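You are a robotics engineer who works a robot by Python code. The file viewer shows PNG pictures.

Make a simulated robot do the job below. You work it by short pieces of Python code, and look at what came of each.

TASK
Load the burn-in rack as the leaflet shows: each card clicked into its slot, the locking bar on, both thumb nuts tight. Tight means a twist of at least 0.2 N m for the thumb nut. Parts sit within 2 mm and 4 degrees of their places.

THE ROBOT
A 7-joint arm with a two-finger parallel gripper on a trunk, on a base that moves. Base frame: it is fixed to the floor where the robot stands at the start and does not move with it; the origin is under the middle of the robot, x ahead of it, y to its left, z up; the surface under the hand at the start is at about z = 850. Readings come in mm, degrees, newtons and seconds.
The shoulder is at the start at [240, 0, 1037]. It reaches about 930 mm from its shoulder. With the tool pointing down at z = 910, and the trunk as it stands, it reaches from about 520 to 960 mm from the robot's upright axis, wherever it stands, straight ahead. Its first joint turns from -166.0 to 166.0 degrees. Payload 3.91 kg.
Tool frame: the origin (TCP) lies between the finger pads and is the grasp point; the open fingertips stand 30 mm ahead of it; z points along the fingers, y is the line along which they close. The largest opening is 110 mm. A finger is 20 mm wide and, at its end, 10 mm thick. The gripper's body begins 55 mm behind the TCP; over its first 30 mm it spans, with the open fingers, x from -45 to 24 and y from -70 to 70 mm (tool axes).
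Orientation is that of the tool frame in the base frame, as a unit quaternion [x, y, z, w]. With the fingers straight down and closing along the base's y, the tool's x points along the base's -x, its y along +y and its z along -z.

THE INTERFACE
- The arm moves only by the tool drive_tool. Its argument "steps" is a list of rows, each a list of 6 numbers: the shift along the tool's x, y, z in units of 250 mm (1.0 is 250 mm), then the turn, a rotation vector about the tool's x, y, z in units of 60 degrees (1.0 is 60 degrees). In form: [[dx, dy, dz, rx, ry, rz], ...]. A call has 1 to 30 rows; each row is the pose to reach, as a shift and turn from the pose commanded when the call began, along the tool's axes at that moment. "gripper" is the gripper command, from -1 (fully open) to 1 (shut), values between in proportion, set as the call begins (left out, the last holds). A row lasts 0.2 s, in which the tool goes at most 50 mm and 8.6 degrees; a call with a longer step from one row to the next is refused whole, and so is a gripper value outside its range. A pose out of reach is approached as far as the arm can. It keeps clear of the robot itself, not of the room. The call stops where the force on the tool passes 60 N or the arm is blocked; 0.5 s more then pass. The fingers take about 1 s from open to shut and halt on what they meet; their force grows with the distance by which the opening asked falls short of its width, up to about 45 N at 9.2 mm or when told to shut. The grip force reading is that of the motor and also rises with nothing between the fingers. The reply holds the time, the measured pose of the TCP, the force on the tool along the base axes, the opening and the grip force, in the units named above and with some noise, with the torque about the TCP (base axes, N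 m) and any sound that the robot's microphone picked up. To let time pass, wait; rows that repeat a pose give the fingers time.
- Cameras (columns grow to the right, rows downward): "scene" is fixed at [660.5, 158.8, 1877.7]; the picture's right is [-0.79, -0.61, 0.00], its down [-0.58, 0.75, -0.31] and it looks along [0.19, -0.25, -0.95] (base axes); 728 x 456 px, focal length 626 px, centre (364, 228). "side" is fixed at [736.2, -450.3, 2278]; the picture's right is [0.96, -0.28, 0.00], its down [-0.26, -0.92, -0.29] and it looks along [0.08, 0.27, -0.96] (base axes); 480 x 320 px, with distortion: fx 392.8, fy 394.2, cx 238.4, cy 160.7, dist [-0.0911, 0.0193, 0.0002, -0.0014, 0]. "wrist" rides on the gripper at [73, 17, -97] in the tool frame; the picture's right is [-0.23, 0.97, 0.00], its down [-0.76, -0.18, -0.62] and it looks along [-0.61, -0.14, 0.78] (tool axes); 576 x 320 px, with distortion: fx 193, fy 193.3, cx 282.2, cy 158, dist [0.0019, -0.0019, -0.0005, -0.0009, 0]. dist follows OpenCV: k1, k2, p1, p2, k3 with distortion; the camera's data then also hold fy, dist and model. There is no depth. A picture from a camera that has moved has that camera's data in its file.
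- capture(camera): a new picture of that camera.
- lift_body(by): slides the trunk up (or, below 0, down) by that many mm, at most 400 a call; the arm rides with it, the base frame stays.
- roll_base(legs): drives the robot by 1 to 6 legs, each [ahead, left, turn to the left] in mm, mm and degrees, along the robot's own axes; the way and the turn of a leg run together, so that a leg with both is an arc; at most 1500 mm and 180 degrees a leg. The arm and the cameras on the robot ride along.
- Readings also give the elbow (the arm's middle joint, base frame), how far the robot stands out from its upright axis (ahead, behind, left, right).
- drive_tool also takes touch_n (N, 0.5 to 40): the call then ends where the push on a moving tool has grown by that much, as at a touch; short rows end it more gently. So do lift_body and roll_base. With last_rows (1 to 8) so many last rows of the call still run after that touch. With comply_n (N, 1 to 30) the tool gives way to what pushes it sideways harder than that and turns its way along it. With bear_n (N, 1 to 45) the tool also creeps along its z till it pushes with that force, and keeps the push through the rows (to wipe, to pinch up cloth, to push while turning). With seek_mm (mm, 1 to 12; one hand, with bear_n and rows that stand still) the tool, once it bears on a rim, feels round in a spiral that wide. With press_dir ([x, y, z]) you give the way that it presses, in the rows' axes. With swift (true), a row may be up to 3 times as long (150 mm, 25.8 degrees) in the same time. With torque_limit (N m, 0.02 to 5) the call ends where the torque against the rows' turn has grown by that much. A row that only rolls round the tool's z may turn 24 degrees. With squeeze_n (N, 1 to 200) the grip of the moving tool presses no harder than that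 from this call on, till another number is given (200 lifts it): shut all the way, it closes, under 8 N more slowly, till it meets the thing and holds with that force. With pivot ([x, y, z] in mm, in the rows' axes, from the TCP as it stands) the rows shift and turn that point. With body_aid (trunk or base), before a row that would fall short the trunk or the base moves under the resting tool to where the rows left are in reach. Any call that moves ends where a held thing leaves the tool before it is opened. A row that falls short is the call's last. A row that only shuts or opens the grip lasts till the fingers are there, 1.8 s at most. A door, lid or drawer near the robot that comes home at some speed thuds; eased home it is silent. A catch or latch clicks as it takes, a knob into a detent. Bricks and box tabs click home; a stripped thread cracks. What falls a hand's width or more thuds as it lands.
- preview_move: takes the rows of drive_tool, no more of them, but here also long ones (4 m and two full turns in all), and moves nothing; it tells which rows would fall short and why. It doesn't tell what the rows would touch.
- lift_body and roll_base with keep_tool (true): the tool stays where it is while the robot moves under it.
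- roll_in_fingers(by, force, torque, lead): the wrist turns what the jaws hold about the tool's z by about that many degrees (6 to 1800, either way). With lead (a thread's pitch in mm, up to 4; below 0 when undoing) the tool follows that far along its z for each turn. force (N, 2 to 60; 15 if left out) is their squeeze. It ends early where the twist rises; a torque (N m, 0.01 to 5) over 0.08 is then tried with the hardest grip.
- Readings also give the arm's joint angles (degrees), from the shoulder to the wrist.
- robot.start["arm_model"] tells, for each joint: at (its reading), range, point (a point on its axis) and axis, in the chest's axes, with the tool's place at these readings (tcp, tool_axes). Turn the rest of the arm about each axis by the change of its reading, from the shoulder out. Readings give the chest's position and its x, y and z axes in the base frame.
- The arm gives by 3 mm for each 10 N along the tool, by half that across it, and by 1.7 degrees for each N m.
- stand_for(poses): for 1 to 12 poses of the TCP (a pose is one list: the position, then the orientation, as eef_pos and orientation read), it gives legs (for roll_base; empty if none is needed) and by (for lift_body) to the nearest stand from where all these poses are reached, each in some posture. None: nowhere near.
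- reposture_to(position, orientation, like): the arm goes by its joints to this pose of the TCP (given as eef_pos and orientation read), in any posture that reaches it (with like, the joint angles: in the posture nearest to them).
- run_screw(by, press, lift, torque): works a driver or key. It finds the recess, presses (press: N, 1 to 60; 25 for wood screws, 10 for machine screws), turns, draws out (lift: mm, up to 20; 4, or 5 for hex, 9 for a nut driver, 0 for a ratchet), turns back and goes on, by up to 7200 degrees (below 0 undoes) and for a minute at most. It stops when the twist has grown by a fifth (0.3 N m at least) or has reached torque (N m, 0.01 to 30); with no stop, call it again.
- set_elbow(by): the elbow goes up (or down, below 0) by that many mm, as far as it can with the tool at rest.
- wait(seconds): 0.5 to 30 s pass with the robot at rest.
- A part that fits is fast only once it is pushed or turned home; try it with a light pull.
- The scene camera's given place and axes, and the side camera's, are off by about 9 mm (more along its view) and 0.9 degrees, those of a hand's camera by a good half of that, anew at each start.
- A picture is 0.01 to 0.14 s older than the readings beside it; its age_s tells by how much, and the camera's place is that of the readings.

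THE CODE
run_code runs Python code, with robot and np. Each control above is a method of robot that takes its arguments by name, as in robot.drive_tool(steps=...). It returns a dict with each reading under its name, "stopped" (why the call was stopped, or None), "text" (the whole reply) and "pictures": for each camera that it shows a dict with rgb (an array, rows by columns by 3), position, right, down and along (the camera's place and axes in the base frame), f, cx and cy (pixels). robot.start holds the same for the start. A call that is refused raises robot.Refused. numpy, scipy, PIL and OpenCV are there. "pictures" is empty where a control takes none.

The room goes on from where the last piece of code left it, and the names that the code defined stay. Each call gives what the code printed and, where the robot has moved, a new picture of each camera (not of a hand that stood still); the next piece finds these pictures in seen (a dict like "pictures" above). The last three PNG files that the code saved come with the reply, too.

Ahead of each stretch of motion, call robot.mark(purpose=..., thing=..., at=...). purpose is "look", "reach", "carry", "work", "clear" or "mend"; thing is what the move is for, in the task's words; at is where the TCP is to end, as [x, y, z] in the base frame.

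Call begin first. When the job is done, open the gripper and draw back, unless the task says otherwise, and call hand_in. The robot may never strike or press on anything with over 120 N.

Request:
begin()

```text
The code runs in /workdir/runs/start0.
t: 0.0
eef_pos: [328.4, -408.2, 1121.7]
orientation: [-0.001, 1.0, 0.001, 0.0]
wrist_force: [0.2, -0.2, 0.9]
wrist_torque: [0.03, -0.02, 0.03]
gripper_width: 110.1
grasp_force: 0.1
joint angles: [20.8, 112.2, 62.4, 102.2, 60.8, 109.8, 46.3]
elbow: [534.9, -145.1, 1187.3]
trunk travel left (down, up): [-552.0, 130.0]
robot x, y, heading: [-0.3, -1.6, -0.3]
stands out: [607.0, 340.0, 340.0, 477.0]
chest position: [140.0, -1.0, 1037.9]
chest axes: [[1.0, 0.0, 0.0], [0.0, 1.0, 0.0], [0.0, 0.0, 1.0]]
at 0 s; pictures: scene, wrist, side
```

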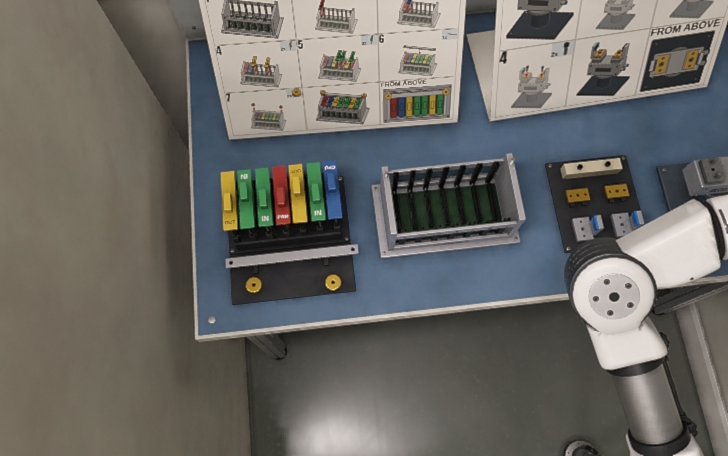

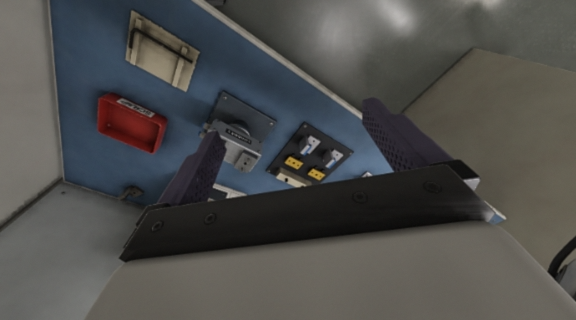

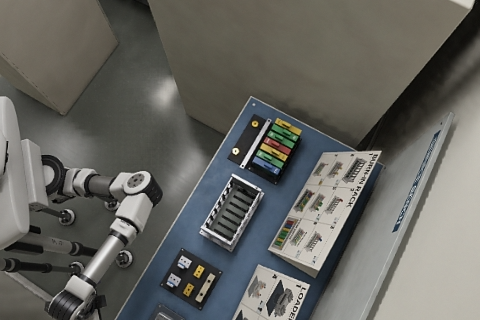

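```python
from PIL import Image
import cv2
print(robot.start.keys())
for k,v in robot.start.items():
    if k not in('pictures',): print(k, v)
for k,p in robot.start['pictures'].items():
    print(k,{a:(b if a!='rgb' else b.shape) for a,b in p.items()})
def crop(p,box,s,name):
    im=Image.fromarray(p['rgb'] if isinstance(p,dict) else p).crop(box)
    im=im.resize((im.width*s,im.height*s),Image.LANCZOS); im.save(name)
P=robot.start['pictures']
crop(P['scene'],(190,0,480,145),5,'a.png')
crop(P['scene'],(205,140,535,315),5,'b.png')
crop(P['side'],(190,100,400,300),6,'c.png')
```

```text
dict_keys(['stopped', 'text', 't', 'eef_pos', 'orientation', 'wrist_force', 'wrist_torque', 'gripper_width', 'grasp_force', 'joint angles', 'elbow', 'trunk travel left (down, up)', 'robot x, y, heading', 'stands out', 'chest position', 'chest axes', 'pictures', 'arm_model'])
stopped None
text t: 0.0
eef_pos: [328.4, -408.2, 1121.7]
orientation: [-0.001, 1.0, 0.001, 0.0]
wrist_force: [0.2, -0.2, 0.9]
wrist_torque: [0.03, -0.02, 0.03]
gripper_width: 110.1
grasp_force: 0.1
joint angles: [20.8, 112.2, 62.4, 102.2, 60.8, 109.8, 46.3]
elbow: [534.9, -145.1, 1187.3]
trunk travel left (down, up): [-552.0, 130.0]
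robot x, y, heading: [-0.3, -1.6, -0.3]
stands out: [607.0, 340.0, 340.0, 477.0]
chest position: [140.0, -1.0, 1037.9]
chest axes: [[1.0, 0.0, 0.0], [0.0, 1.0, 0.0], [0.0, 0.0, 1.0]]
t 0.0
eef_pos [328.4, -408.2, 1121.7]
orientation [-0.001, 1.0, 0.001, 0.0]
wrist_force [0.2, -0.2, 0.9]
wrist_torque [0.03, -0.02, 0.03]
gripper_width 110.1
grasp_force 0.1
joint angles [20.8, 112.2, 62.4, 102.2, 60.8, 109.8, 46.3]
elbow [534.9, -145.1, 1187.3]
trunk travel left (down, up) [-552.0, 130.0]
robot x, y, heading [-0.3, -1.6, -0.3]
stands out [607.0, 340.0, 340.0, 477.0]
chest position [140.0, -1.0, 1037.9]
chest axes [[1.0, 0.0, 0.0], [0.0, 1.0, 0.0], [0.0, 0.0, 1.0]]
arm_model {'at': [20.76, 112.15, 62.41, 102.21, 60.77, 109.81, 46.34], 'range': [[-164.0, 164.0], [-66.0, 124.0], [-147.0, 147.0], [2.0, 147.0], [-164.0, 164.0], [-115.0, 115.0], [-172.0, 172.0]], 'point': [[100.0, 0.0, 100.0], [100.0, 0.0, 0.0], [193.5, -35.4, 40.7], [394.9, -145.2, 150.9], [346.4, -240.6, 206.2], [187.3, -407.1, 289.3], [187.3, -407.1, 219.3]], 'axis': [[0.0, 0.0, -1.0], [-0.3544, -0.9351, 0.0], [0.8661, -0.3282, 0.3771], [0.1484, -0.5515, -0.8209], [-0.6497, -0.6801, 0.3395], [0.7231, -0.6908, -0.0001], [-0.0005, -0.0003, -1.0]], 'slides': [False, False, False, False, False, False, False], 'tcp': [187.2, -407.2, 84.3], 'tool_axes': [[-1.0, 0.0005, 0.0005], [0.0005, 1.0, -0.0003], [-0.0005, -0.0003, -1.0]]}
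scene {'position': array([ 660.5,  158.8, 1877.7]), 'right': array([-0.7934, -0.6087,  0.    ]), 'down': array([-0.5784,  0.7539, -0.3117]), 'along': array([ 0.1897, -0.2473, -0.9502]), 'f': 626.4, 'cx': 364.0, 'cy': 228.0, 'age_s': 0.07, 'rgb': (456, 728, 3)}
wrist {'position': array([ 253.8, -389.9, 1219.6]), 'right': array([ 0.2272,  0.9738, -0.0012]), 'down': array([ 0.7621, -0.1771,  0.6228]), 'along': array([ 0.6063, -0.1423, -0.7824]), 'f': 193.0, 'cx': 282.2, 'cy': 158.0, 'fy': 193.3, 'dist': array([ 0.0019, -0.0019, -0.0005, -0.0009,  0.    ]), 'model': 'radial', 'age_s': 0.071, 'rgb': (320, 576, 3)}
side {'position': array([ 736.2, -450.3, 2278. ]), 'right': array([ 0.9613, -0.2756,  0.    ]), 'down': array([-0.2641, -0.9212, -0.2858]), 'along': array([ 0.0787,  0.2747, -0.9583]), 'f': 392.8, 'cx': 238.4, 'cy': 160.7, 'fy': 394.2, 'dist': array([-0.0911,  0.0193,  0.0002, -0.0014,  0.    ]), 'model': 'radial', 'age_s': 0.083, 'rgb': (320, 480, 3)}
at 0 s; pictures: a.png, b.png, c.png
```

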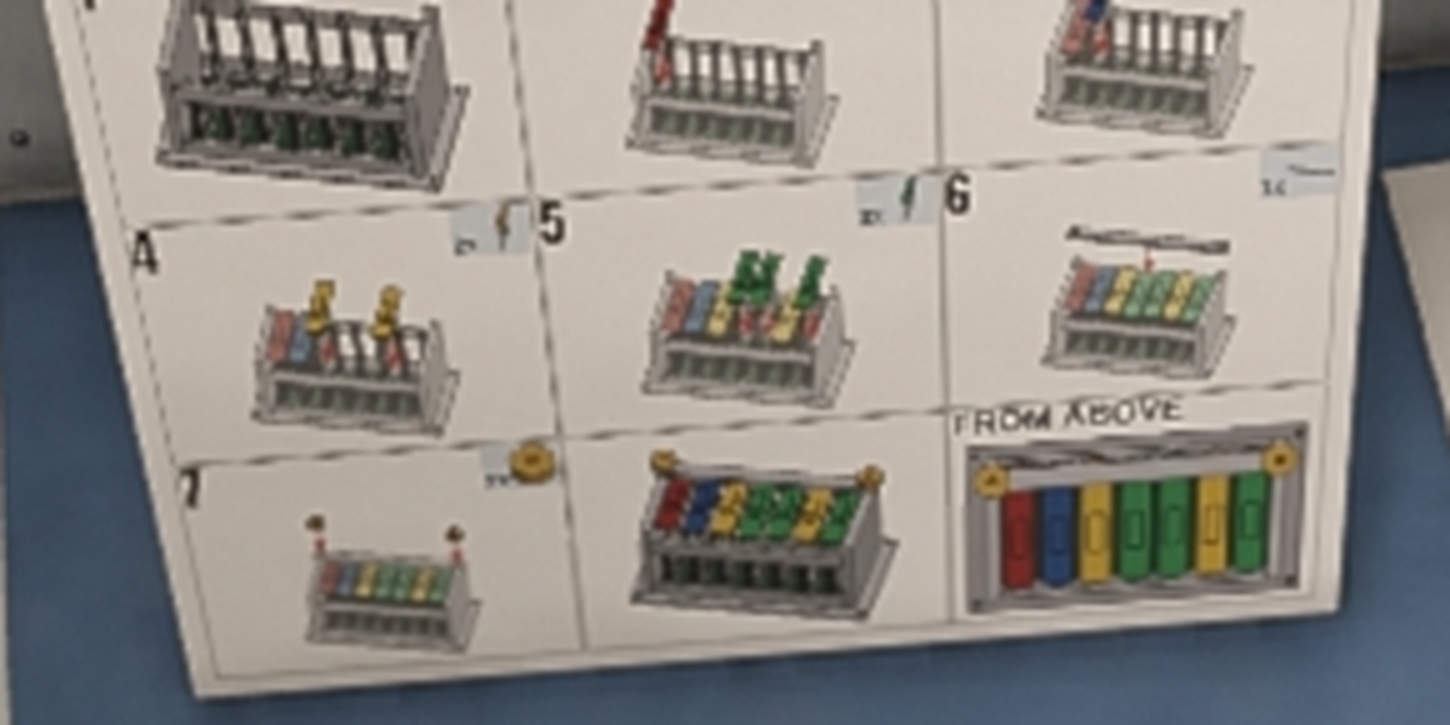

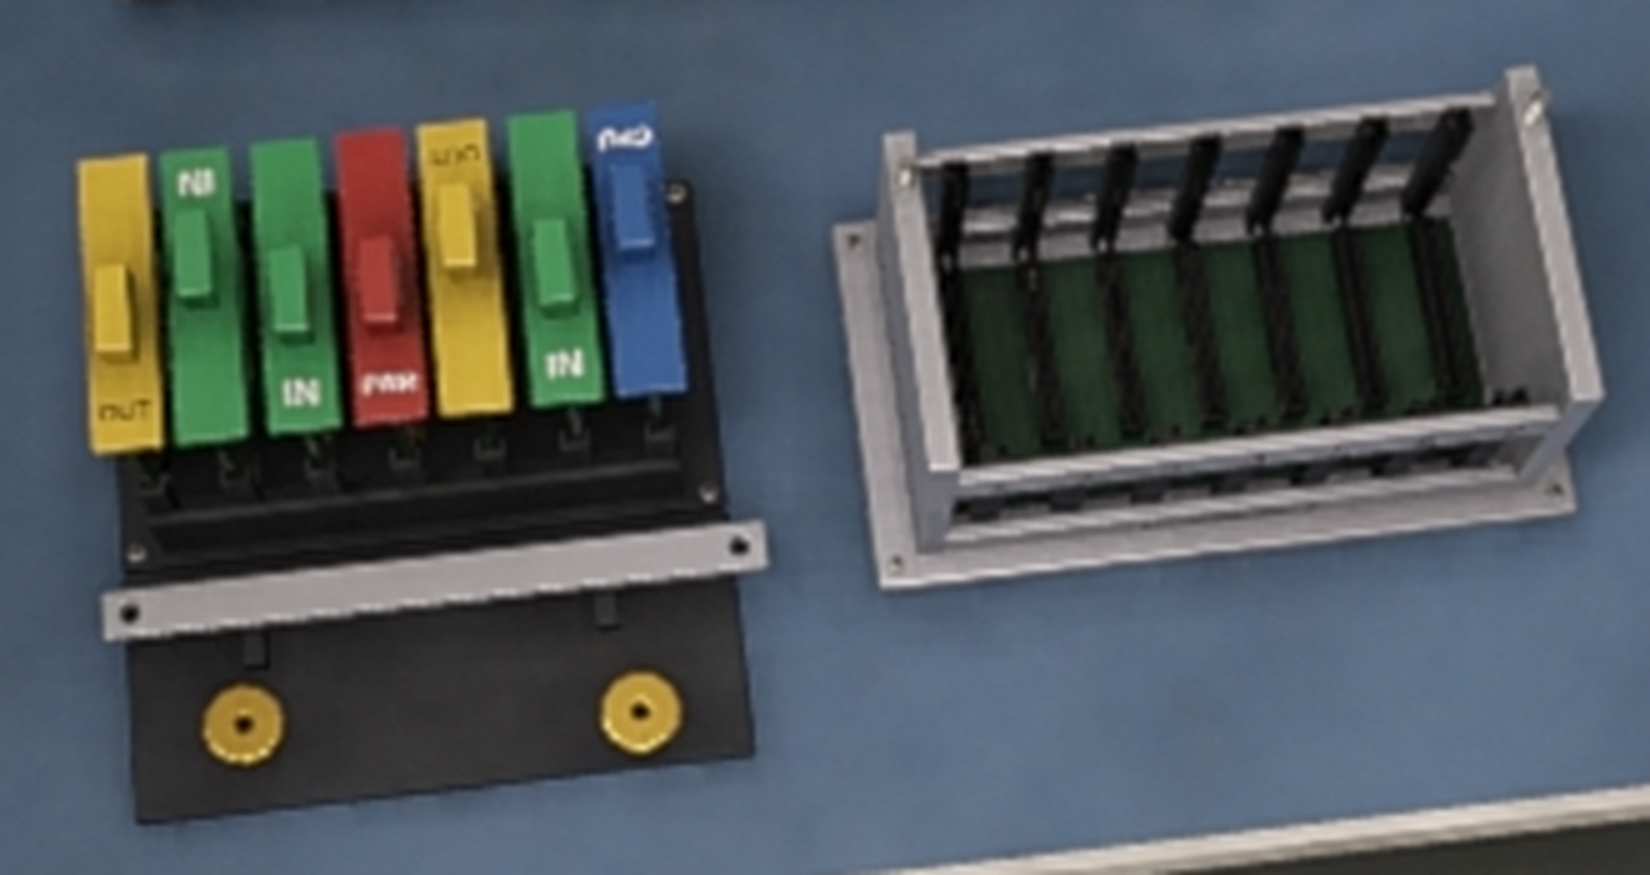

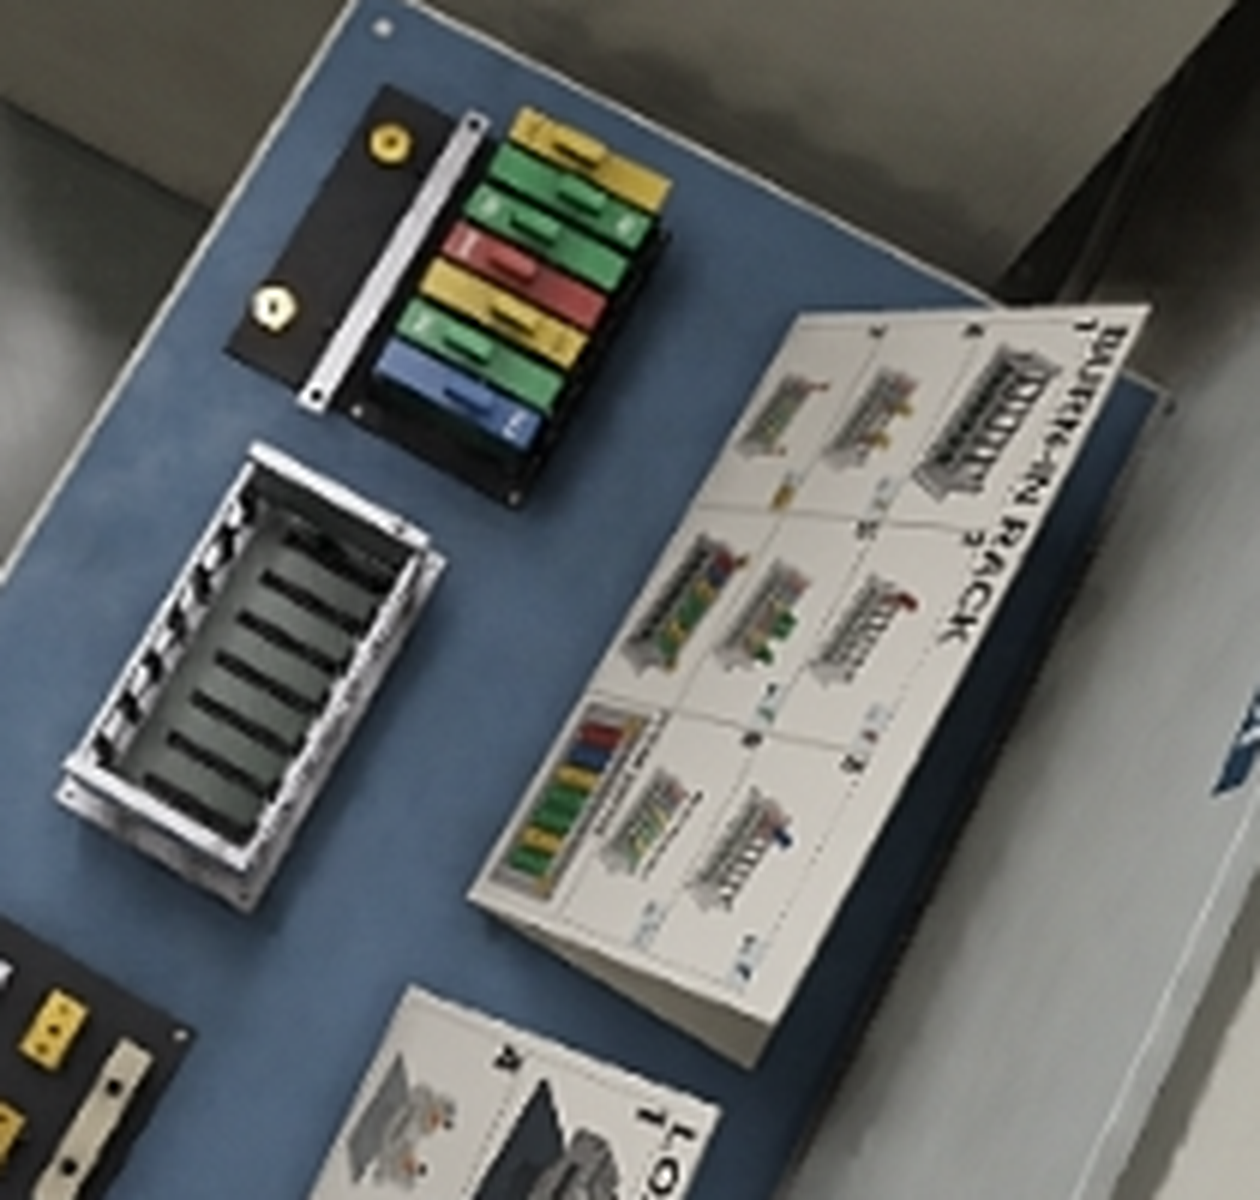

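```python
def avg(cam,n=12):
    acc=None
    for i in range(n):
        r=robot.capture(camera=cam); p=r['pictures'][cam]
        acc=p['rgb'].astype(float) if acc is None else acc+p['rgb']
    q=dict(p); q['rgb']=np.clip(acc/n+0.5,0,255).astype(np.uint8); q['flt']=acc/n
    return q
S0=avg('scene'); D0=avg('side')
print(r if 0 else '')
crop(S0,(375,75,465,130),16,'a.png')
crop(S0,(210,150,365,310),8,'b.png')
crop(S0,(365,140,535,265),9,'c.png')
```

```text
at 0 s; pictures: a.png, b.png, c.png
```

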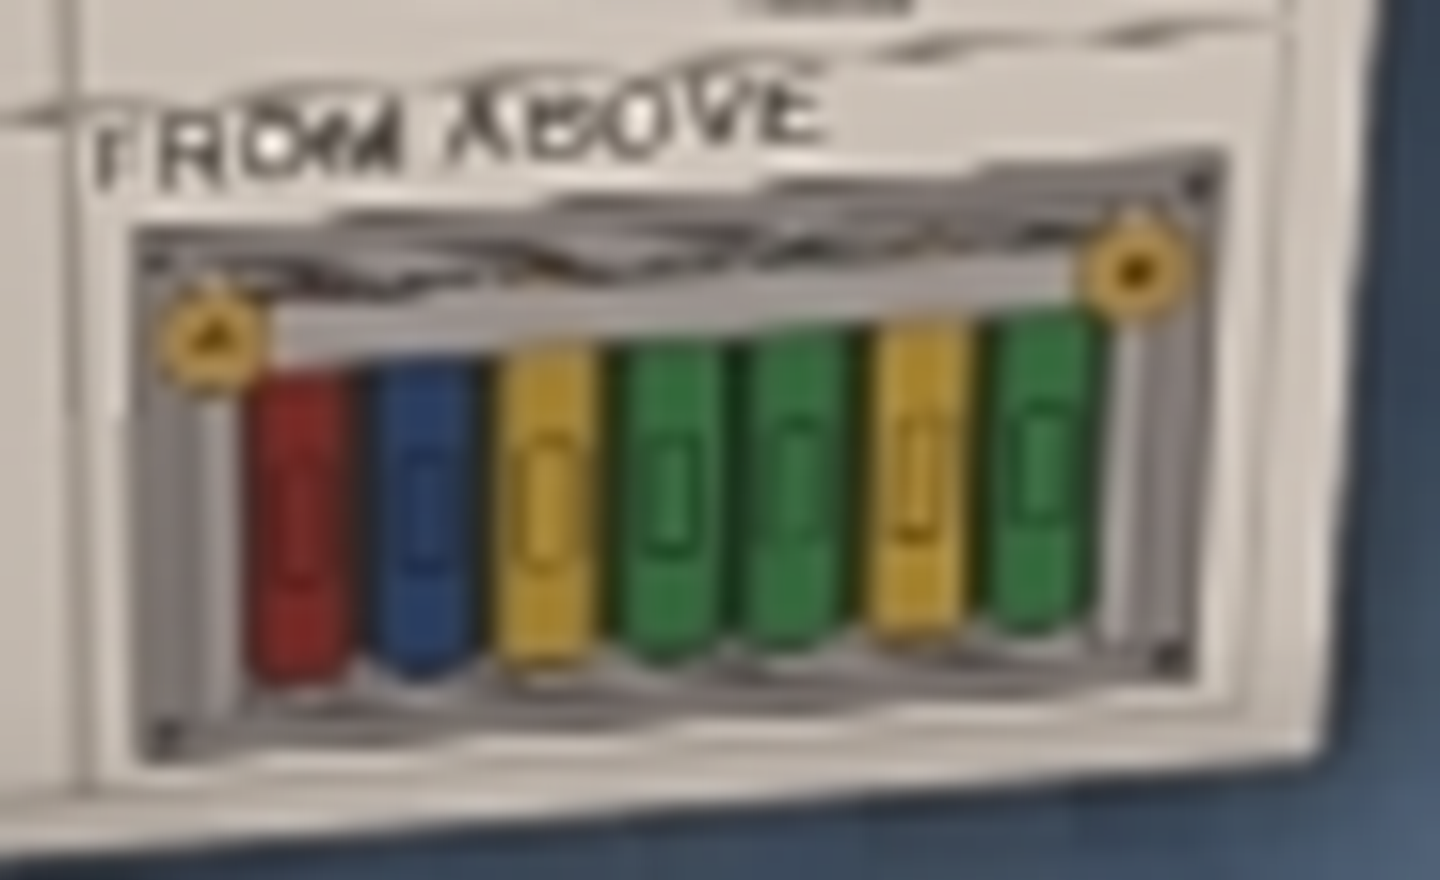

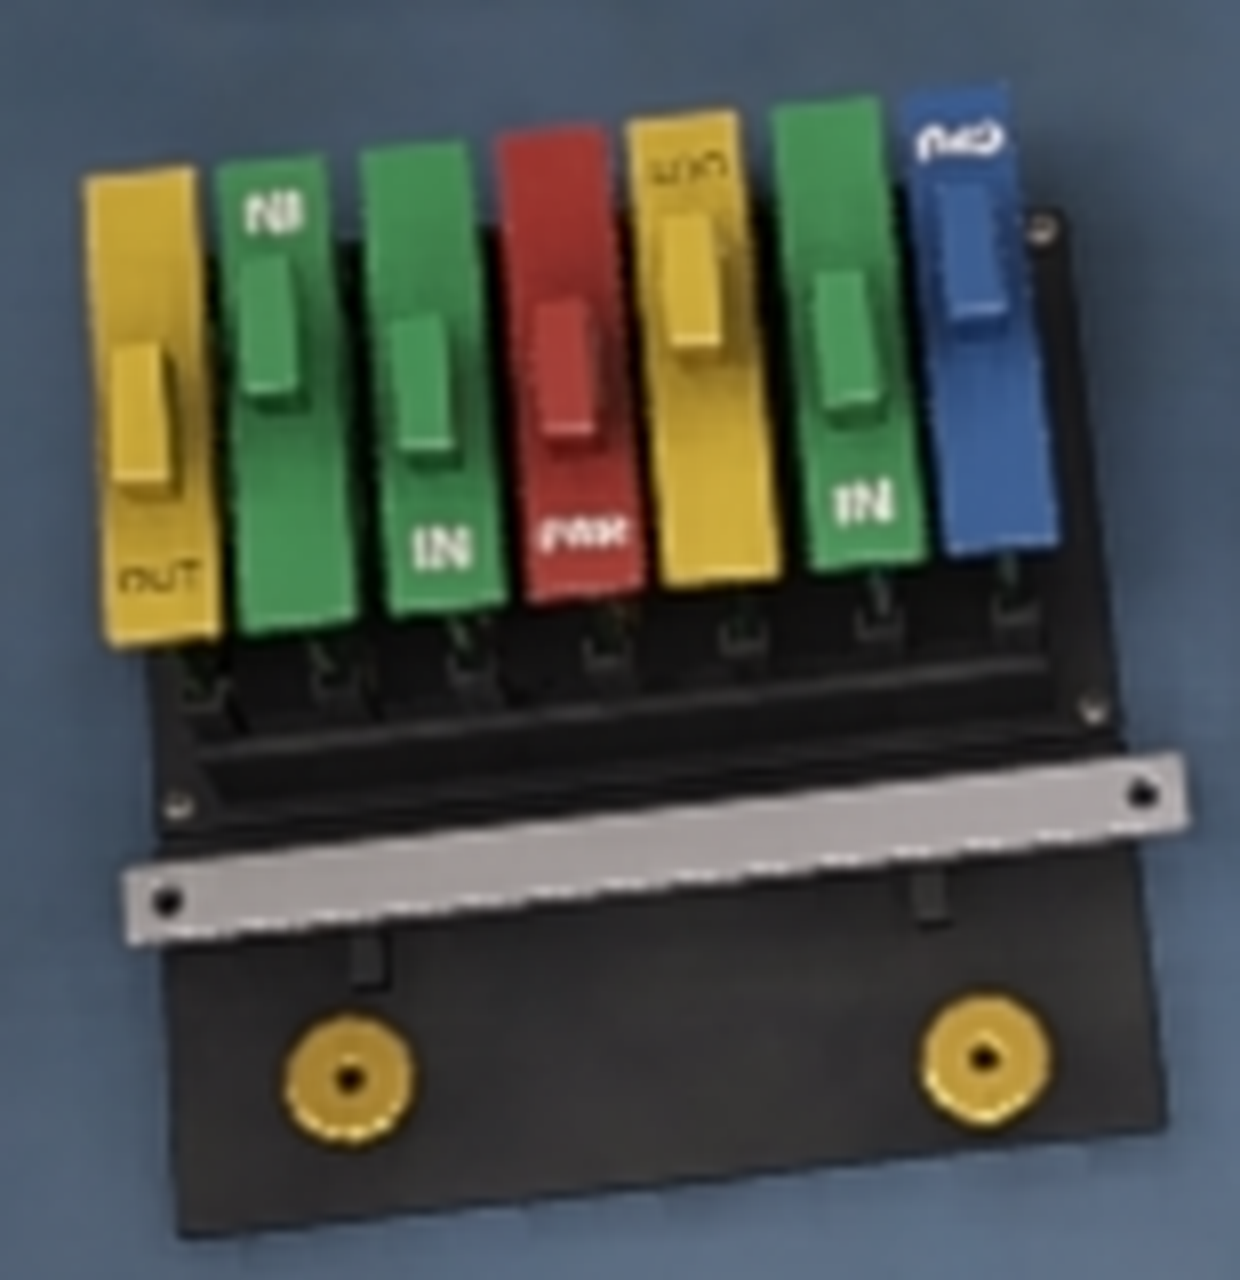

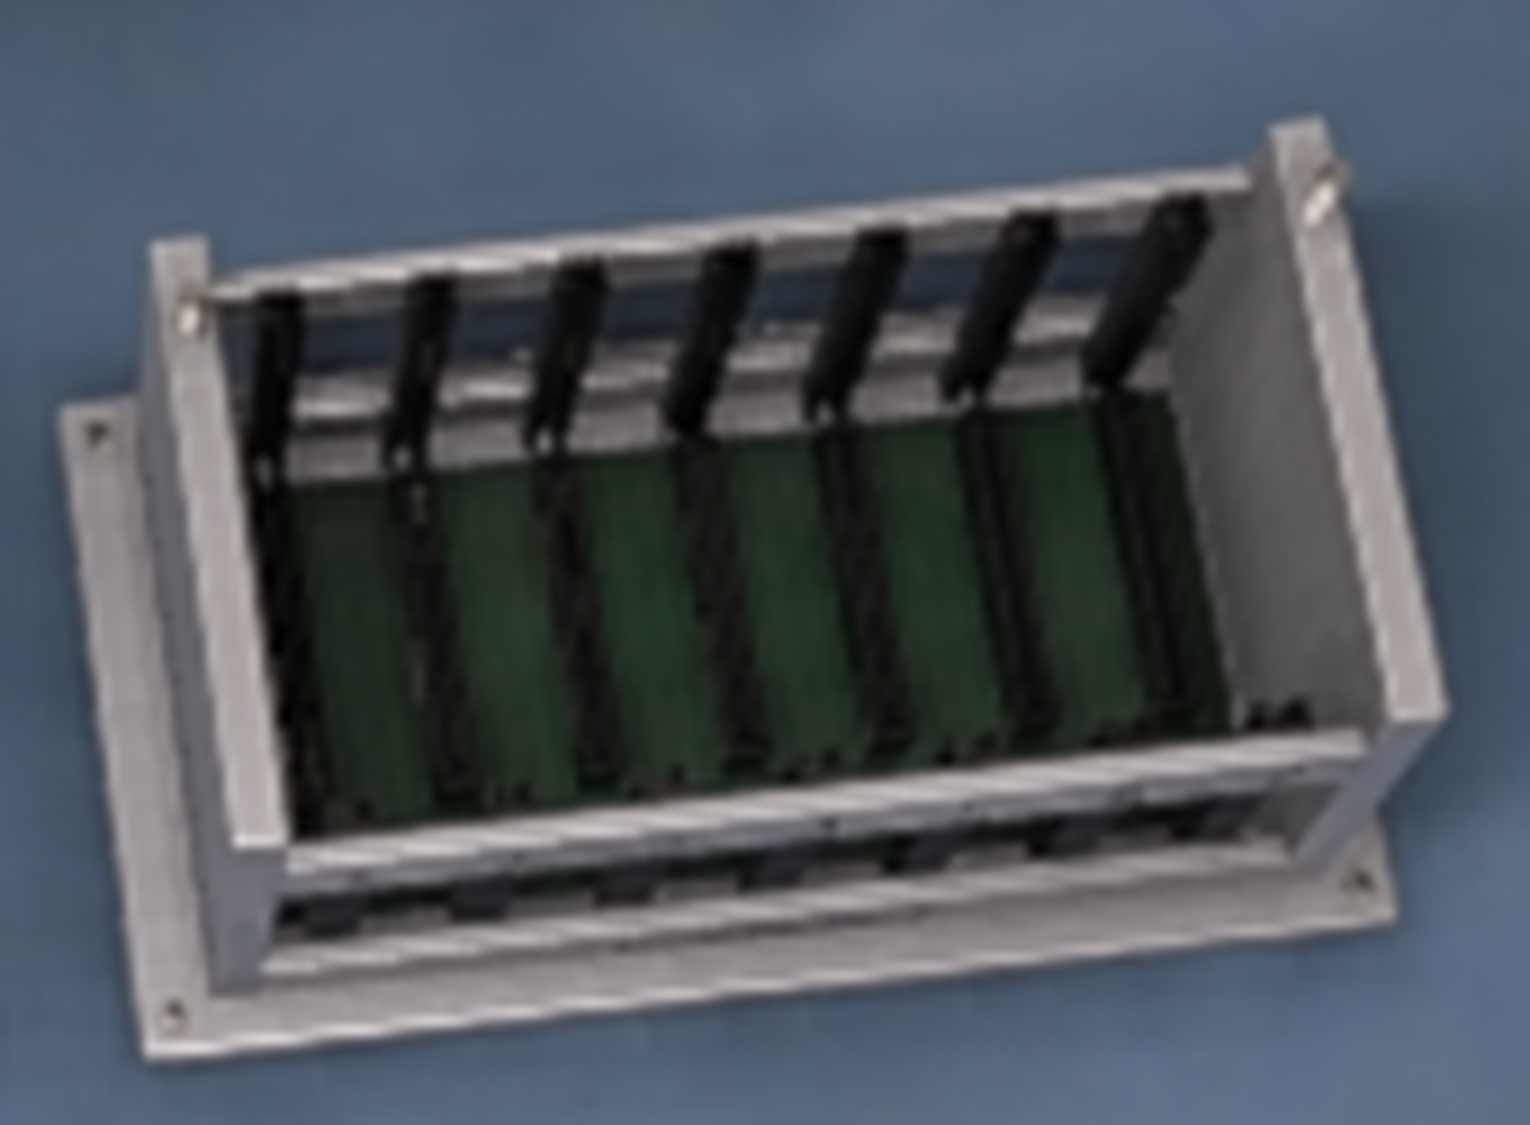

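```python
from scipy.spatial.transform import Rotation as Rot
from scipy.optimize import least_squares
np.set_printoptions(precision=2,suppress=True,linewidth=160)
def camK(p):
    K=np.array([[p['f'],0,p['cx']],[0,p.get('fy',p['f']),p['cy']],[0,0,1.]])
    d=np.array(p.get('dist',np.zeros(5)),float)
    R=np.array([p['right'],p['down'],p['along']],float)
    U,_,Vt=np.linalg.svd(R); R=U@Vt
    return K,d,R,np.array(p['position'],float)
def proj(p,X):
    K,d,R,c=camK(p); X=np.atleast_2d(np.array(X,float))
    Y=(X-c)@R.T; x=Y[:,0]/Y[:,2]; y=Y[:,1]/Y[:,2]; r2=x*x+y*y
    k=1+d[0]*r2+d[1]*r2**2+d[4]*r2**3
    xd=x*k+2*d[2]*x*y+d[3]*(r2+2*x*x); yd=y*k+d[2]*(r2+2*y*y)+2*d[3]*x*y
    return np.c_[K[0,0]*xd+K[0,2],K[1,1]*yd+K[1,2]]
def ray(p,uv):
    K,d,R,c=camK(p)
    n=cv2.undistortPoints(np.array([[uv]],float),K,d)[0,0]
    v=R.T@np.array([n[0],n[1],1]); return c,v/np.linalg.norm(v)
def onz(p,uv,z):
    c,v=ray(p,uv); return c+v*(z-c[2])/v[2]
def tri(obs):
    A=np.zeros((3,3));b=np.zeros(3);rs=[]
    for p,uv in obs:
        c,v=ray(p,uv);M=np.eye(3)-np.outer(v,v);A+=M;b+=M@c;rs.append((c,M))
    X=np.linalg.solve(A,b)
    return X,[round(float(np.linalg.norm(M@(X-c))),1) for c,M in rs]
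# pixel centre convention: array index coordinates; crop coords -> (box0 + x/s - 0.5)
def cc(box,s): return lambda x,y:(box[0]+x/s-0.5,box[1]+y/s-0.5)
b=cc((210,150),8); c=cc((365,140),9); d=cc((190,100),6)
pts={'nutL':(b(349,1078),d(390,143)),'nutR':(b(984,1058),d(273,306)),'barL':(b(167,902),d(474,125)),'barR':(b(1142,795),d(316,396)),
'standscrewFR':(b(1094,710),d(357,411)),'standscrewBR':(b(1042,228),d(515,497)),
'y1FL':(b(106,646),d(524,106)),'y1BL':(b(84,175),d(672,182)),'bFR':(b(1058,545),d(372,372)),'bBR':(b(1008,84),d(526,452)),
'rackFLtop':(c(235,848),d(256,443)),'rackFRtop':(c(1447,712),d(64,770)),'rackBRtop':(c(1322,118),d(243,870)),'rackscrewFR':(c(1360,882),d(70,795))}
for k,(u,v) in pts.items(): print(k,*tri([(S0,u),(D0,v)]))
for uv in [(197,339),(566,296),(187,42),(230,138),(458,122)]: print(uv,onz(S0,uv,850))
crop(D0,(195,110,310,260),9,'a.png')
crop(D0,(260,145,390,280),9,'b.png')
```

```text
nutL [952.84  84.33 856.99] [2.0, 2.0]
nutR [850.44  -0.14 854.42] [1.4, 1.4]
barL [1007.44   79.44  861.03] [2.8, 2.8]
barR [859.58 -65.06 855.84] [1.9, 1.9]
standscrewFR [882.99 -77.37 839.67] [2.2, 2.2]
standscrewBR [ 961.84 -158.75  841.16] [2.7, 2.7]
y1FL [1025.5    53.71  938.7 ] [3.1, 3.1]
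y1BL [1096.57  -18.91  938.97] [3.8, 3.8]
bFR [890.   -79.9  929.59] [1.3, 1.3]
bBR [ 962.07 -152.62  929.43] [2.9, 2.9]
rackFLtop [ 811.05 -104.26  935.3 ] [1.5, 1.5]
rackFRtop [ 655.12 -257.32  930.23] [0.5, 0.5]
rackBRtop [ 737.15 -339.57  932.24] [1.4, 1.4]
rackscrewFR [ 649.04 -259.39  835.4 ] [0.7, 0.7]
(197, 339) [965.86 208.45 850.  ]
(566, 296) [ 525.85 -219.01  850.  ]
(187, 42) [1362.27 -199.67  850.  ]
(230, 138) [1162.81  -97.04  850.  ]
(458, 122) [ 853.49 -375.08  850.  ]
at 0 s; pictures: a.png, b.png
```

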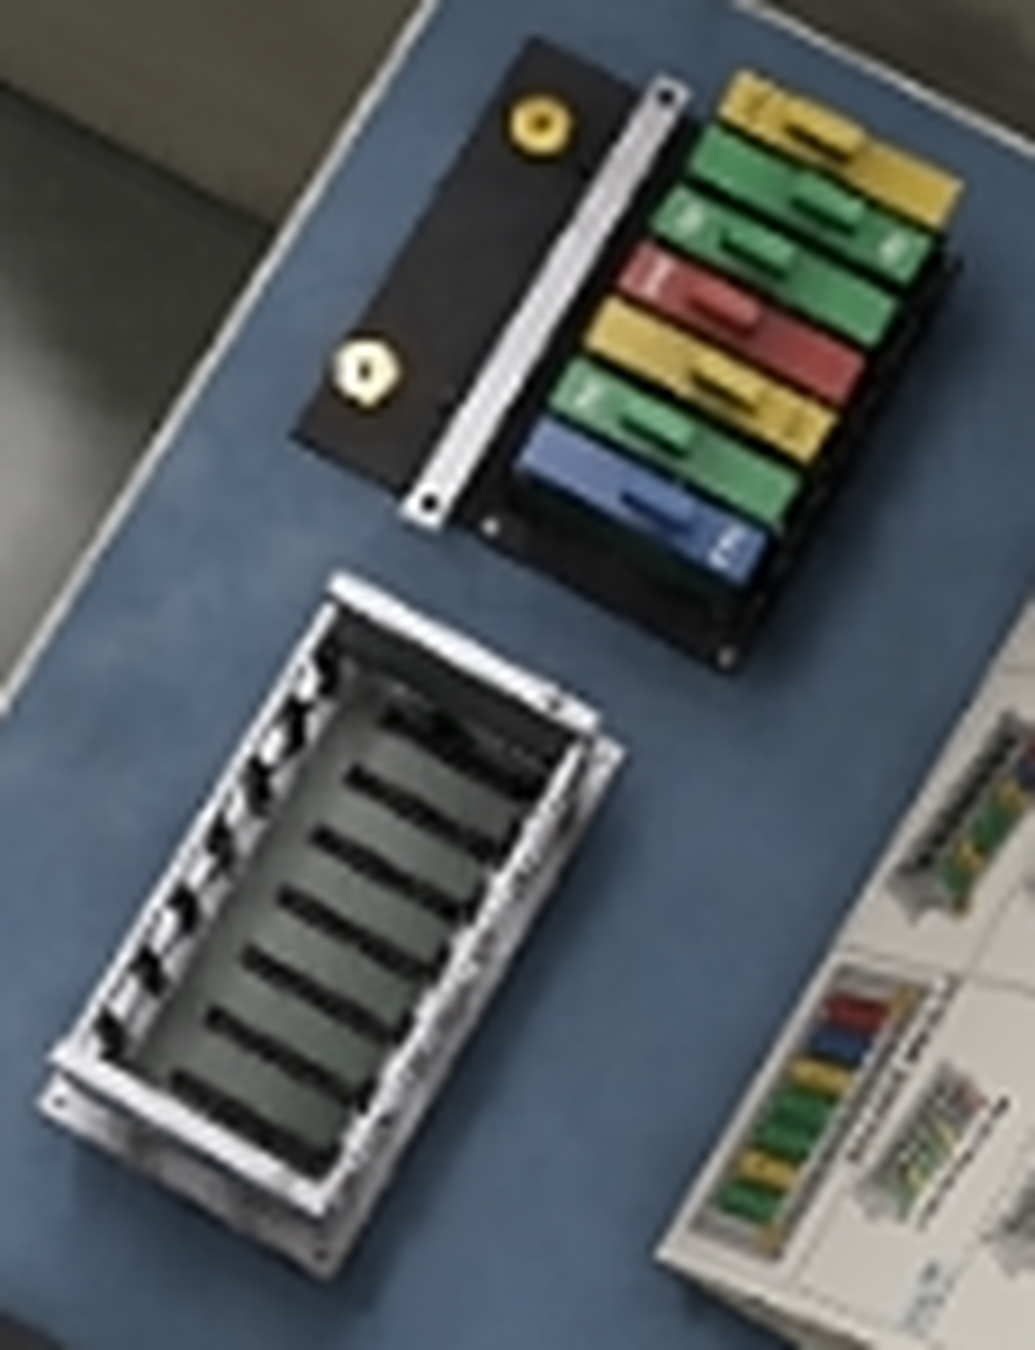

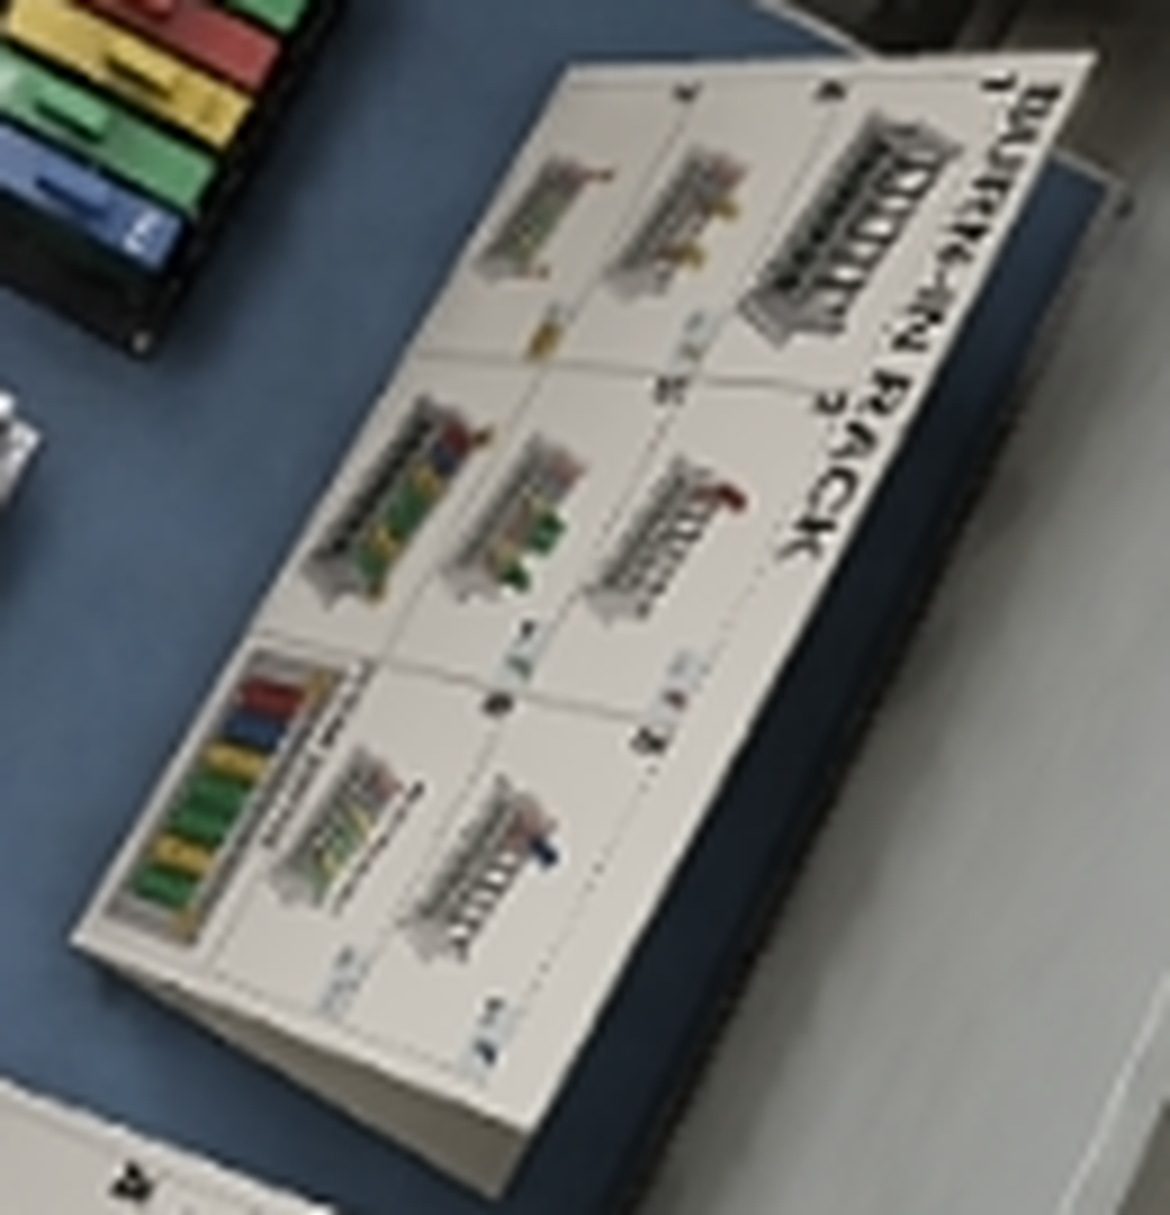

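```python
th=np.radians(-45.6)
V=np.array([np.cos(th),np.sin(th),0]); U=np.array([-np.sin(th),np.cos(th),0]); Z=np.array([0,0,1.])
def uvz(X): X=np.array(X); return np.array([X@U,X@V,X@Z]).T
def W(u,v,z): return u*U+v*V+z*Z
for uv in [(246,345),(251,450)]: print('scene floor',uvz(onz(S0,uv,0)))
for uv in [(188,114),(224,135),(63,116),(118,42),(0,70)]: print('side floor',uvz(onz(D0,uv,0)),onz(D0,uv,0))
print('cab top?',[uvz(onz(D0,(470,10),z)) for z in (1400,1600,1800)])
for k,(u_,v_) in pts.items(): print(k,uvz(tri([(S0,u_),(D0,v_)])[0]))
print('leaflet top',uvz(onz(D0,(381,151),1100)), uvz(onz(D0,(323,152),840)))
AM=robot.start['arm_model']
def fk(q,chest=np.zeros(3),Rc=np.eye(3)):
    R=np.eye(3);t=np.zeros(3);P=[]
    for i in range(7):
        a=np.array(AM['axis'][i]);a=a/np.linalg.norm(a);p=np.array(AM['point'][i])
        P.append(R@p+t)
        Ri=Rot.from_rotvec(a*np.radians(q[i]-AM['at'][i])).as_matrix()
        t=t+R@(p-Ri@p);R=R@Ri
    tcp=R@np.array(AM['tcp'])+t; T=R@np.array(AM['tool_axes']).T
    return Rc@tcp+chest,Rc@T,np.array(P)@Rc.T+chest
def Rtool(yaw=0):   # yaw 0: camera on the robot's side, closing along the row
    return Rot.from_euler('z',yaw,degrees=True).as_matrix()@np.c_[-V,U,-Z]
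poses=[]
for (u_,v_,z_,y_) in [(770,722,990,0),(740,738,990,180),(740,738,1100,180),(600,738,990,180),(480,680,1100,0),(310,680,980,0),(740,607,890,0),(295,735,990,0)]:
    poses.append(list(W(u_,v_,z_))+list(Rot.from_matrix(Rtool(y_)).as_quat()))
print(robot.stand_for(poses=poses))
```

```text
scene floor [901.18 638.92   0.  ]
scene floor [905.37 343.     0.  ]
side floor [910.58  74.79   0.  ] [702.91 583.66   0.  ]
side floor [901.11 342.39   0.  ] [883.38 385.84   0.  ]
side floor [ 507.   -617.97    0.  ] [-70.13 796.25   0.  ]
side floor [1125.73 -619.27    0.  ] [ 371.03 1230.08    0.  ]
side floor [  560.97 -1212.62     0.  ] [-447.63 1258.88    0.  ]
cab top? [array([1134.86, 1052.22, 1400.  ]), array([ 924.4 , 1003.15, 1600.  ]), array([ 713.94,  954.09, 1800.  ])]
nutL [739.78 606.42 856.99]
nutR [607.52 595.12 854.42]
barL [775.37 648.11 861.03]
barR [568.63 647.9  855.84]
standscrewFR [576.74 673.08 839.67]
standscrewBR [576.13 786.39 841.16]
y1FL [770.27 679.13 938.7 ]
y1BL [770.24 780.74 938.97]
bFR [579.98 679.79 929.59]
bBR [580.59 782.17 929.43]
rackFLtop [506.53 641.96 935.3 ]
rackFRtop [288.03 642.21 930.23]
rackBRtop [289.09 758.37 932.24]
rackscrewFR [282.24 639.43 835.4 ]
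leaflet top [ 769.57 1043.63 1100.  ] [775.73 892.03 840.  ]
{'stopped': None, 'text': 'legs: [[300.0, 0.0, 0.0]]\nby: 0.0', 'legs': [[300.0, 0.0, 0.0]], 'by': 0.0, 'pictures': {}}
at 0 s; pictures: scene, wrist, side
```

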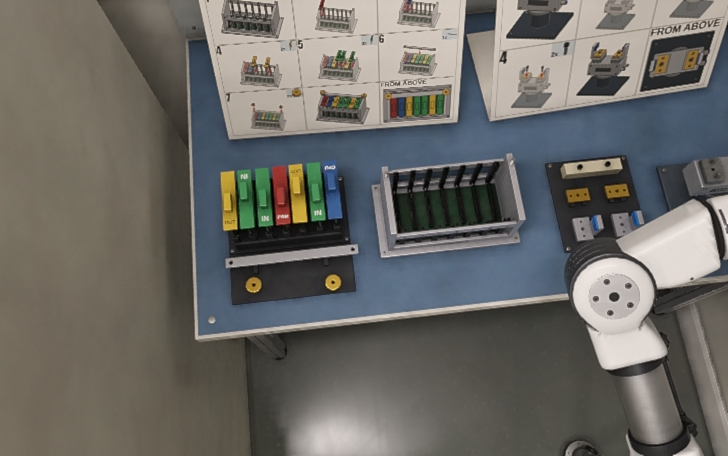

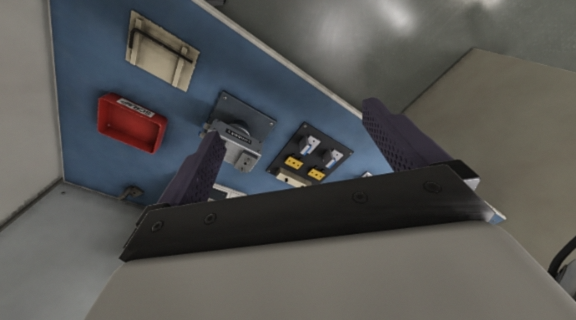

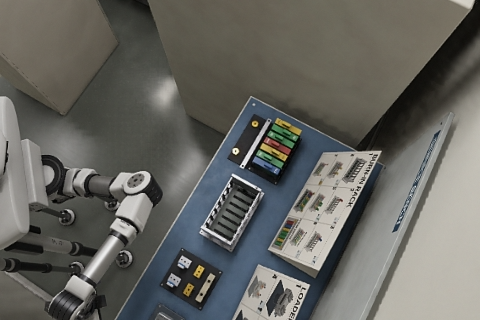

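```python
rng=np.array(AM['range'])
def ik(pos,R,q0,chest,Rc,wq=0.02):
    def f(q):
        t,T,P=fk(q,chest,Rc)
        return np.r_[(t-pos),Rot.from_matrix(T@R.T).as_rotvec()*300,(q-q0)*wq]
    s=least_squares(f,np.clip(q0,rng[:,0]+1e-3,rng[:,1]-1e-3),bounds=(rng[:,0],rng[:,1]))
    return s.x,np.linalg.norm(s.fun[:6])
def sim(bx,by,hd,seq,dz=0):
    Rc=Rot.from_euler('z',hd,degrees=True).as_matrix(); chest=np.array([bx,by,1037.9+dz])+Rc@[140,0,0]
    q=np.array(AM['at']); t,T,P=fk(q,chest,Rc); cur=np.r_[uvz(t),hd+45.6]
    print('stand',bx,by,hd,'uv',uvz([bx,by,0]),'hand',cur)
    for s in seq:
        s=np.array(s,float); e=0
        for a in np.linspace(0,1,13)[1:]:
            m=cur+(s-cur)*a
            q,e_=ik(W(*m[:3]),Rtool(m[3]),q,chest,Rc); e=max(e,e_)
        cur=s; P=fk(q,chest,Rc)[2]
        print(s,q.round(),'err %.1f'%e,'elbow',uvz(P[3]).round())
seq=[(400,680,1100,0),(675,722,980,0),(480,692,1080,0),(595,738,1080,180),(480,692,1080,0),(757,722,980,0),(730,738,980,180),(310,692,980,0),(740,607,890,0)]
sim(264,172,0,seq)
sim(*W(400,30,0)[:2],-45.6,seq)
sim(*W(330,30,0)[:2],-25,seq)
```

```text
stand 264 172 0 uv [308.96  61.82   0.  ] hand [ 257.84  581.68 1122.2    45.6 ]
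[ 400.  680. 1100.    0.] [  6. 104.  62.  97.  71. 115. 115.] err 0.0 elbow [ 677.  515. 1142.]
[675. 722. 980.   0.] [-20.  90.  68.  92.  89. 112. 153.] err 0.0 elbow [ 795.  408. 1052.]
[ 480.  692. 1080.    0.] [ -4. 101.  62.  98.  73. 115. 125.] err 0.0 elbow [ 726.  481. 1124.]
[ 595.  738. 1080.  180.] [-15. 117.  81.  85.  63. 100. -29.] err 0.0 elbow [ 740.  416. 1207.]
[ 480.  692. 1080.    0.] [ -4. 101.  63.  98.  73. 115. 125.] err 0.0 elbow [ 726.  480. 1125.]
[757. 722. 980.   0.] [-24.  91.  70.  84.  91. 111. 166.] err 0.0 elbow [ 806.  386. 1059.]
[730. 738. 980. 180.] [-20.  91.  69.  83.  92. 111. -17.] err 0.0 elbow [ 796.  406. 1056.]
[310. 692. 980.   0.] [ 17.  91.  69. 101.  85. 111. 107.] err 0.0 elbow [ 621.  562. 1054.]
[740. 607. 890.   0.] [-41.  76.  71. 112.  97. 112. 159.] err 0.0 elbow [830. 283. 962.]
stand 306.7789720685223 258.4311558163621 -45.6 uv [400.  30.   0.] hand [  -7.2  357.2 1122.2    0. ]
[ 400.  680. 1100.    0.] [-54. 104.  59. 106.  66. 115. 119.] err 0.0 elbow [ 664.  495. 1140.]
[675. 722. 980.   0.] [-76.  90.  68.  92.  89. 111. 163.] err 0.0 elbow [ 740.  392. 1053.]
[ 480.  692. 1080.    0.] [-63. 101.  60. 105.  70. 115. 131.] err 0.0 elbow [ 699.  455. 1122.]
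[ 595.  738. 1080.  180.] [-73. 120.  82.  89.  60.  97. -20.] err 0.0 elbow [ 685.  393. 1223.]
[ 480.  692. 1080.    0.] [-63. 101.  61. 105.  70. 115. 131.] err 0.0 elbow [ 699.  454. 1123.]
[757. 722. 980.   0.] [-78.  93.  71.  84.  90. 109. 172.] err 16.5 elbow [ 745.  376. 1066.]
[730. 738. 980. 180.] [-75.  93.  72.  82.  89. 109.  -7.] err 0.0 elbow [ 738.  395. 1070.]
[310. 692. 980.   0.] [-42.  90.  67. 113.  81. 111. 108.] err 0.0 elbow [ 618.  558. 1051.]
[740. 607. 890.   0.] [-95.  76.  71. 108.  98. 112. 172.] err 0.0 elbow [754. 270. 965.]
stand 256.7658844942261 209.4547219804265 -25 uv [330.  30.   0.] hand [  63.96  479.55 1122.2    20.6 ]
[ 400.  680. 1100.    0.] [-30. 104.  60. 103.  68. 115. 119.] err 0.0 elbow [ 664.  495. 1141.]
[675. 722. 980.   0.] [-52.  91.  69.  91.  89. 111. 161.] err 0.0 elbow [ 748.  393. 1054.]
[ 480.  692. 1080.    0.] [-39. 101.  61. 102.  72. 115. 131.] err 0.0 elbow [ 702.  457. 1123.]
[ 595.  738. 1080.  180.] [-49. 119.  82.  87.  61.  98. -21.] err 0.0 elbow [ 695.  397. 1216.]
[ 480.  692. 1080.    0.] [-39. 101.  61. 102.  71. 115. 131.] err 0.0 elbow [ 702.  456. 1124.]
[757. 722. 980.   0.] [-55.  93.  71.  82.  90. 109. 172.] err 10.6 elbow [ 754.  376. 1068.]
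[730. 738. 980. 180.] [-52.  94.  72.  80.  89. 108.  -9.] err 0.0 elbow [ 746.  395. 1071.]
[310. 692. 980.   0.] [-19.  91.  68. 110.  82. 110. 108.] err 0.0 elbow [ 618.  553. 1055.]
[740. 607. 890.   0.] [-72.  77.  72. 107.  97. 111. 169.] err 0.0 elbow [769. 269. 970.]
at 0 s; pictures: none, as the robot has not moved
```

```python
def pose_of(r): return np.array(r['eef_pos'],float),Rot.from_quat(r['orientation'])
def snap(cam='wrist',n=10):
    acc=None;ps=[];qs=[];cp=[];cr=[]
    for i in range(n):
        r=robot.capture(camera=cam); p=r['pictures'][cam]
        acc=p['rgb'].astype(float) if acc is None else acc+p['rgb']
        if 'eef_pos' in r: ps.append(r['eef_pos']); qs.append(r['orientation'])
        cp.append(p['position']); cr.append([p['right'],p['down'],p['along']])
    q=dict(p); q['rgb']=np.clip(acc/n+0.5,0,255).astype(np.uint8); q['flt']=acc/n
    q['position']=np.mean(cp,0); q['right'],q['down'],q['along']=np.mean(cr,0); q['cps']=np.array(cp); q['crs']=np.array(cr)
    if ps: q['tcp']=np.mean(ps,0); q['Rt']=Rot.from_quat(qs).mean(); q['ps']=np.array(ps)
    q['reply']={k:v for k,v in r.items() if k!='pictures'}
    return q
WV={}
WV['start']=snap()
print(WV['start']['reply'], WV['start']['cps'].std(0), WV['start']['crs'].std(0)*1000)
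robot.mark(purpose='reach',thing='red card (stand where cards and rack are in reach)',at=[539,-232,1122])
r=robot.roll_base(legs=[[211,176,0]])
print(r['text'])
WV['v1']=snap()
crop(WV['v1'],(0,0,576,320),3,'a.png')
crop(WV['start'],(100,70,520,280),4,'b.png')
```

```text
{'stopped': None, 'text': 'taken', 'taken': ''} [0. 0. 0.] [[0. 0. 0.]
 [0. 0. 0.]
 [0. 0. 0.]]
t: 2.3
eef_pos: [541.9, -226.5, 1121.9]
orientation: [-0.002, 1.0, 0.001, 0.0]
wrist_force: [-0.2, 0.1, 0.4]
wrist_torque: [-0.02, -0.01, -0.02]
gripper_width: 110.1
grasp_force: 0.0
joint angles: [20.8, 112.1, 62.4, 102.2, 60.8, 109.8, 46.3]
elbow: [747.2, 37.0, 1188.6]
trunk travel left (down, up): [-552.0, 130.0]
robot x, y, heading: [213.2, 181.0, 0.2]
stands out: [607.0, 340.0, 340.0, 477.0]
chest position: [352.9, 180.2, 1037.6]
chest axes: [[1.0, 0.0026, -0.0001], [-0.0026, 1.0, -0.0002], [0.0001, 0.0002, 1.0]]
at 2 s; pictures: scene, wrist, side, a.png, b.png
```

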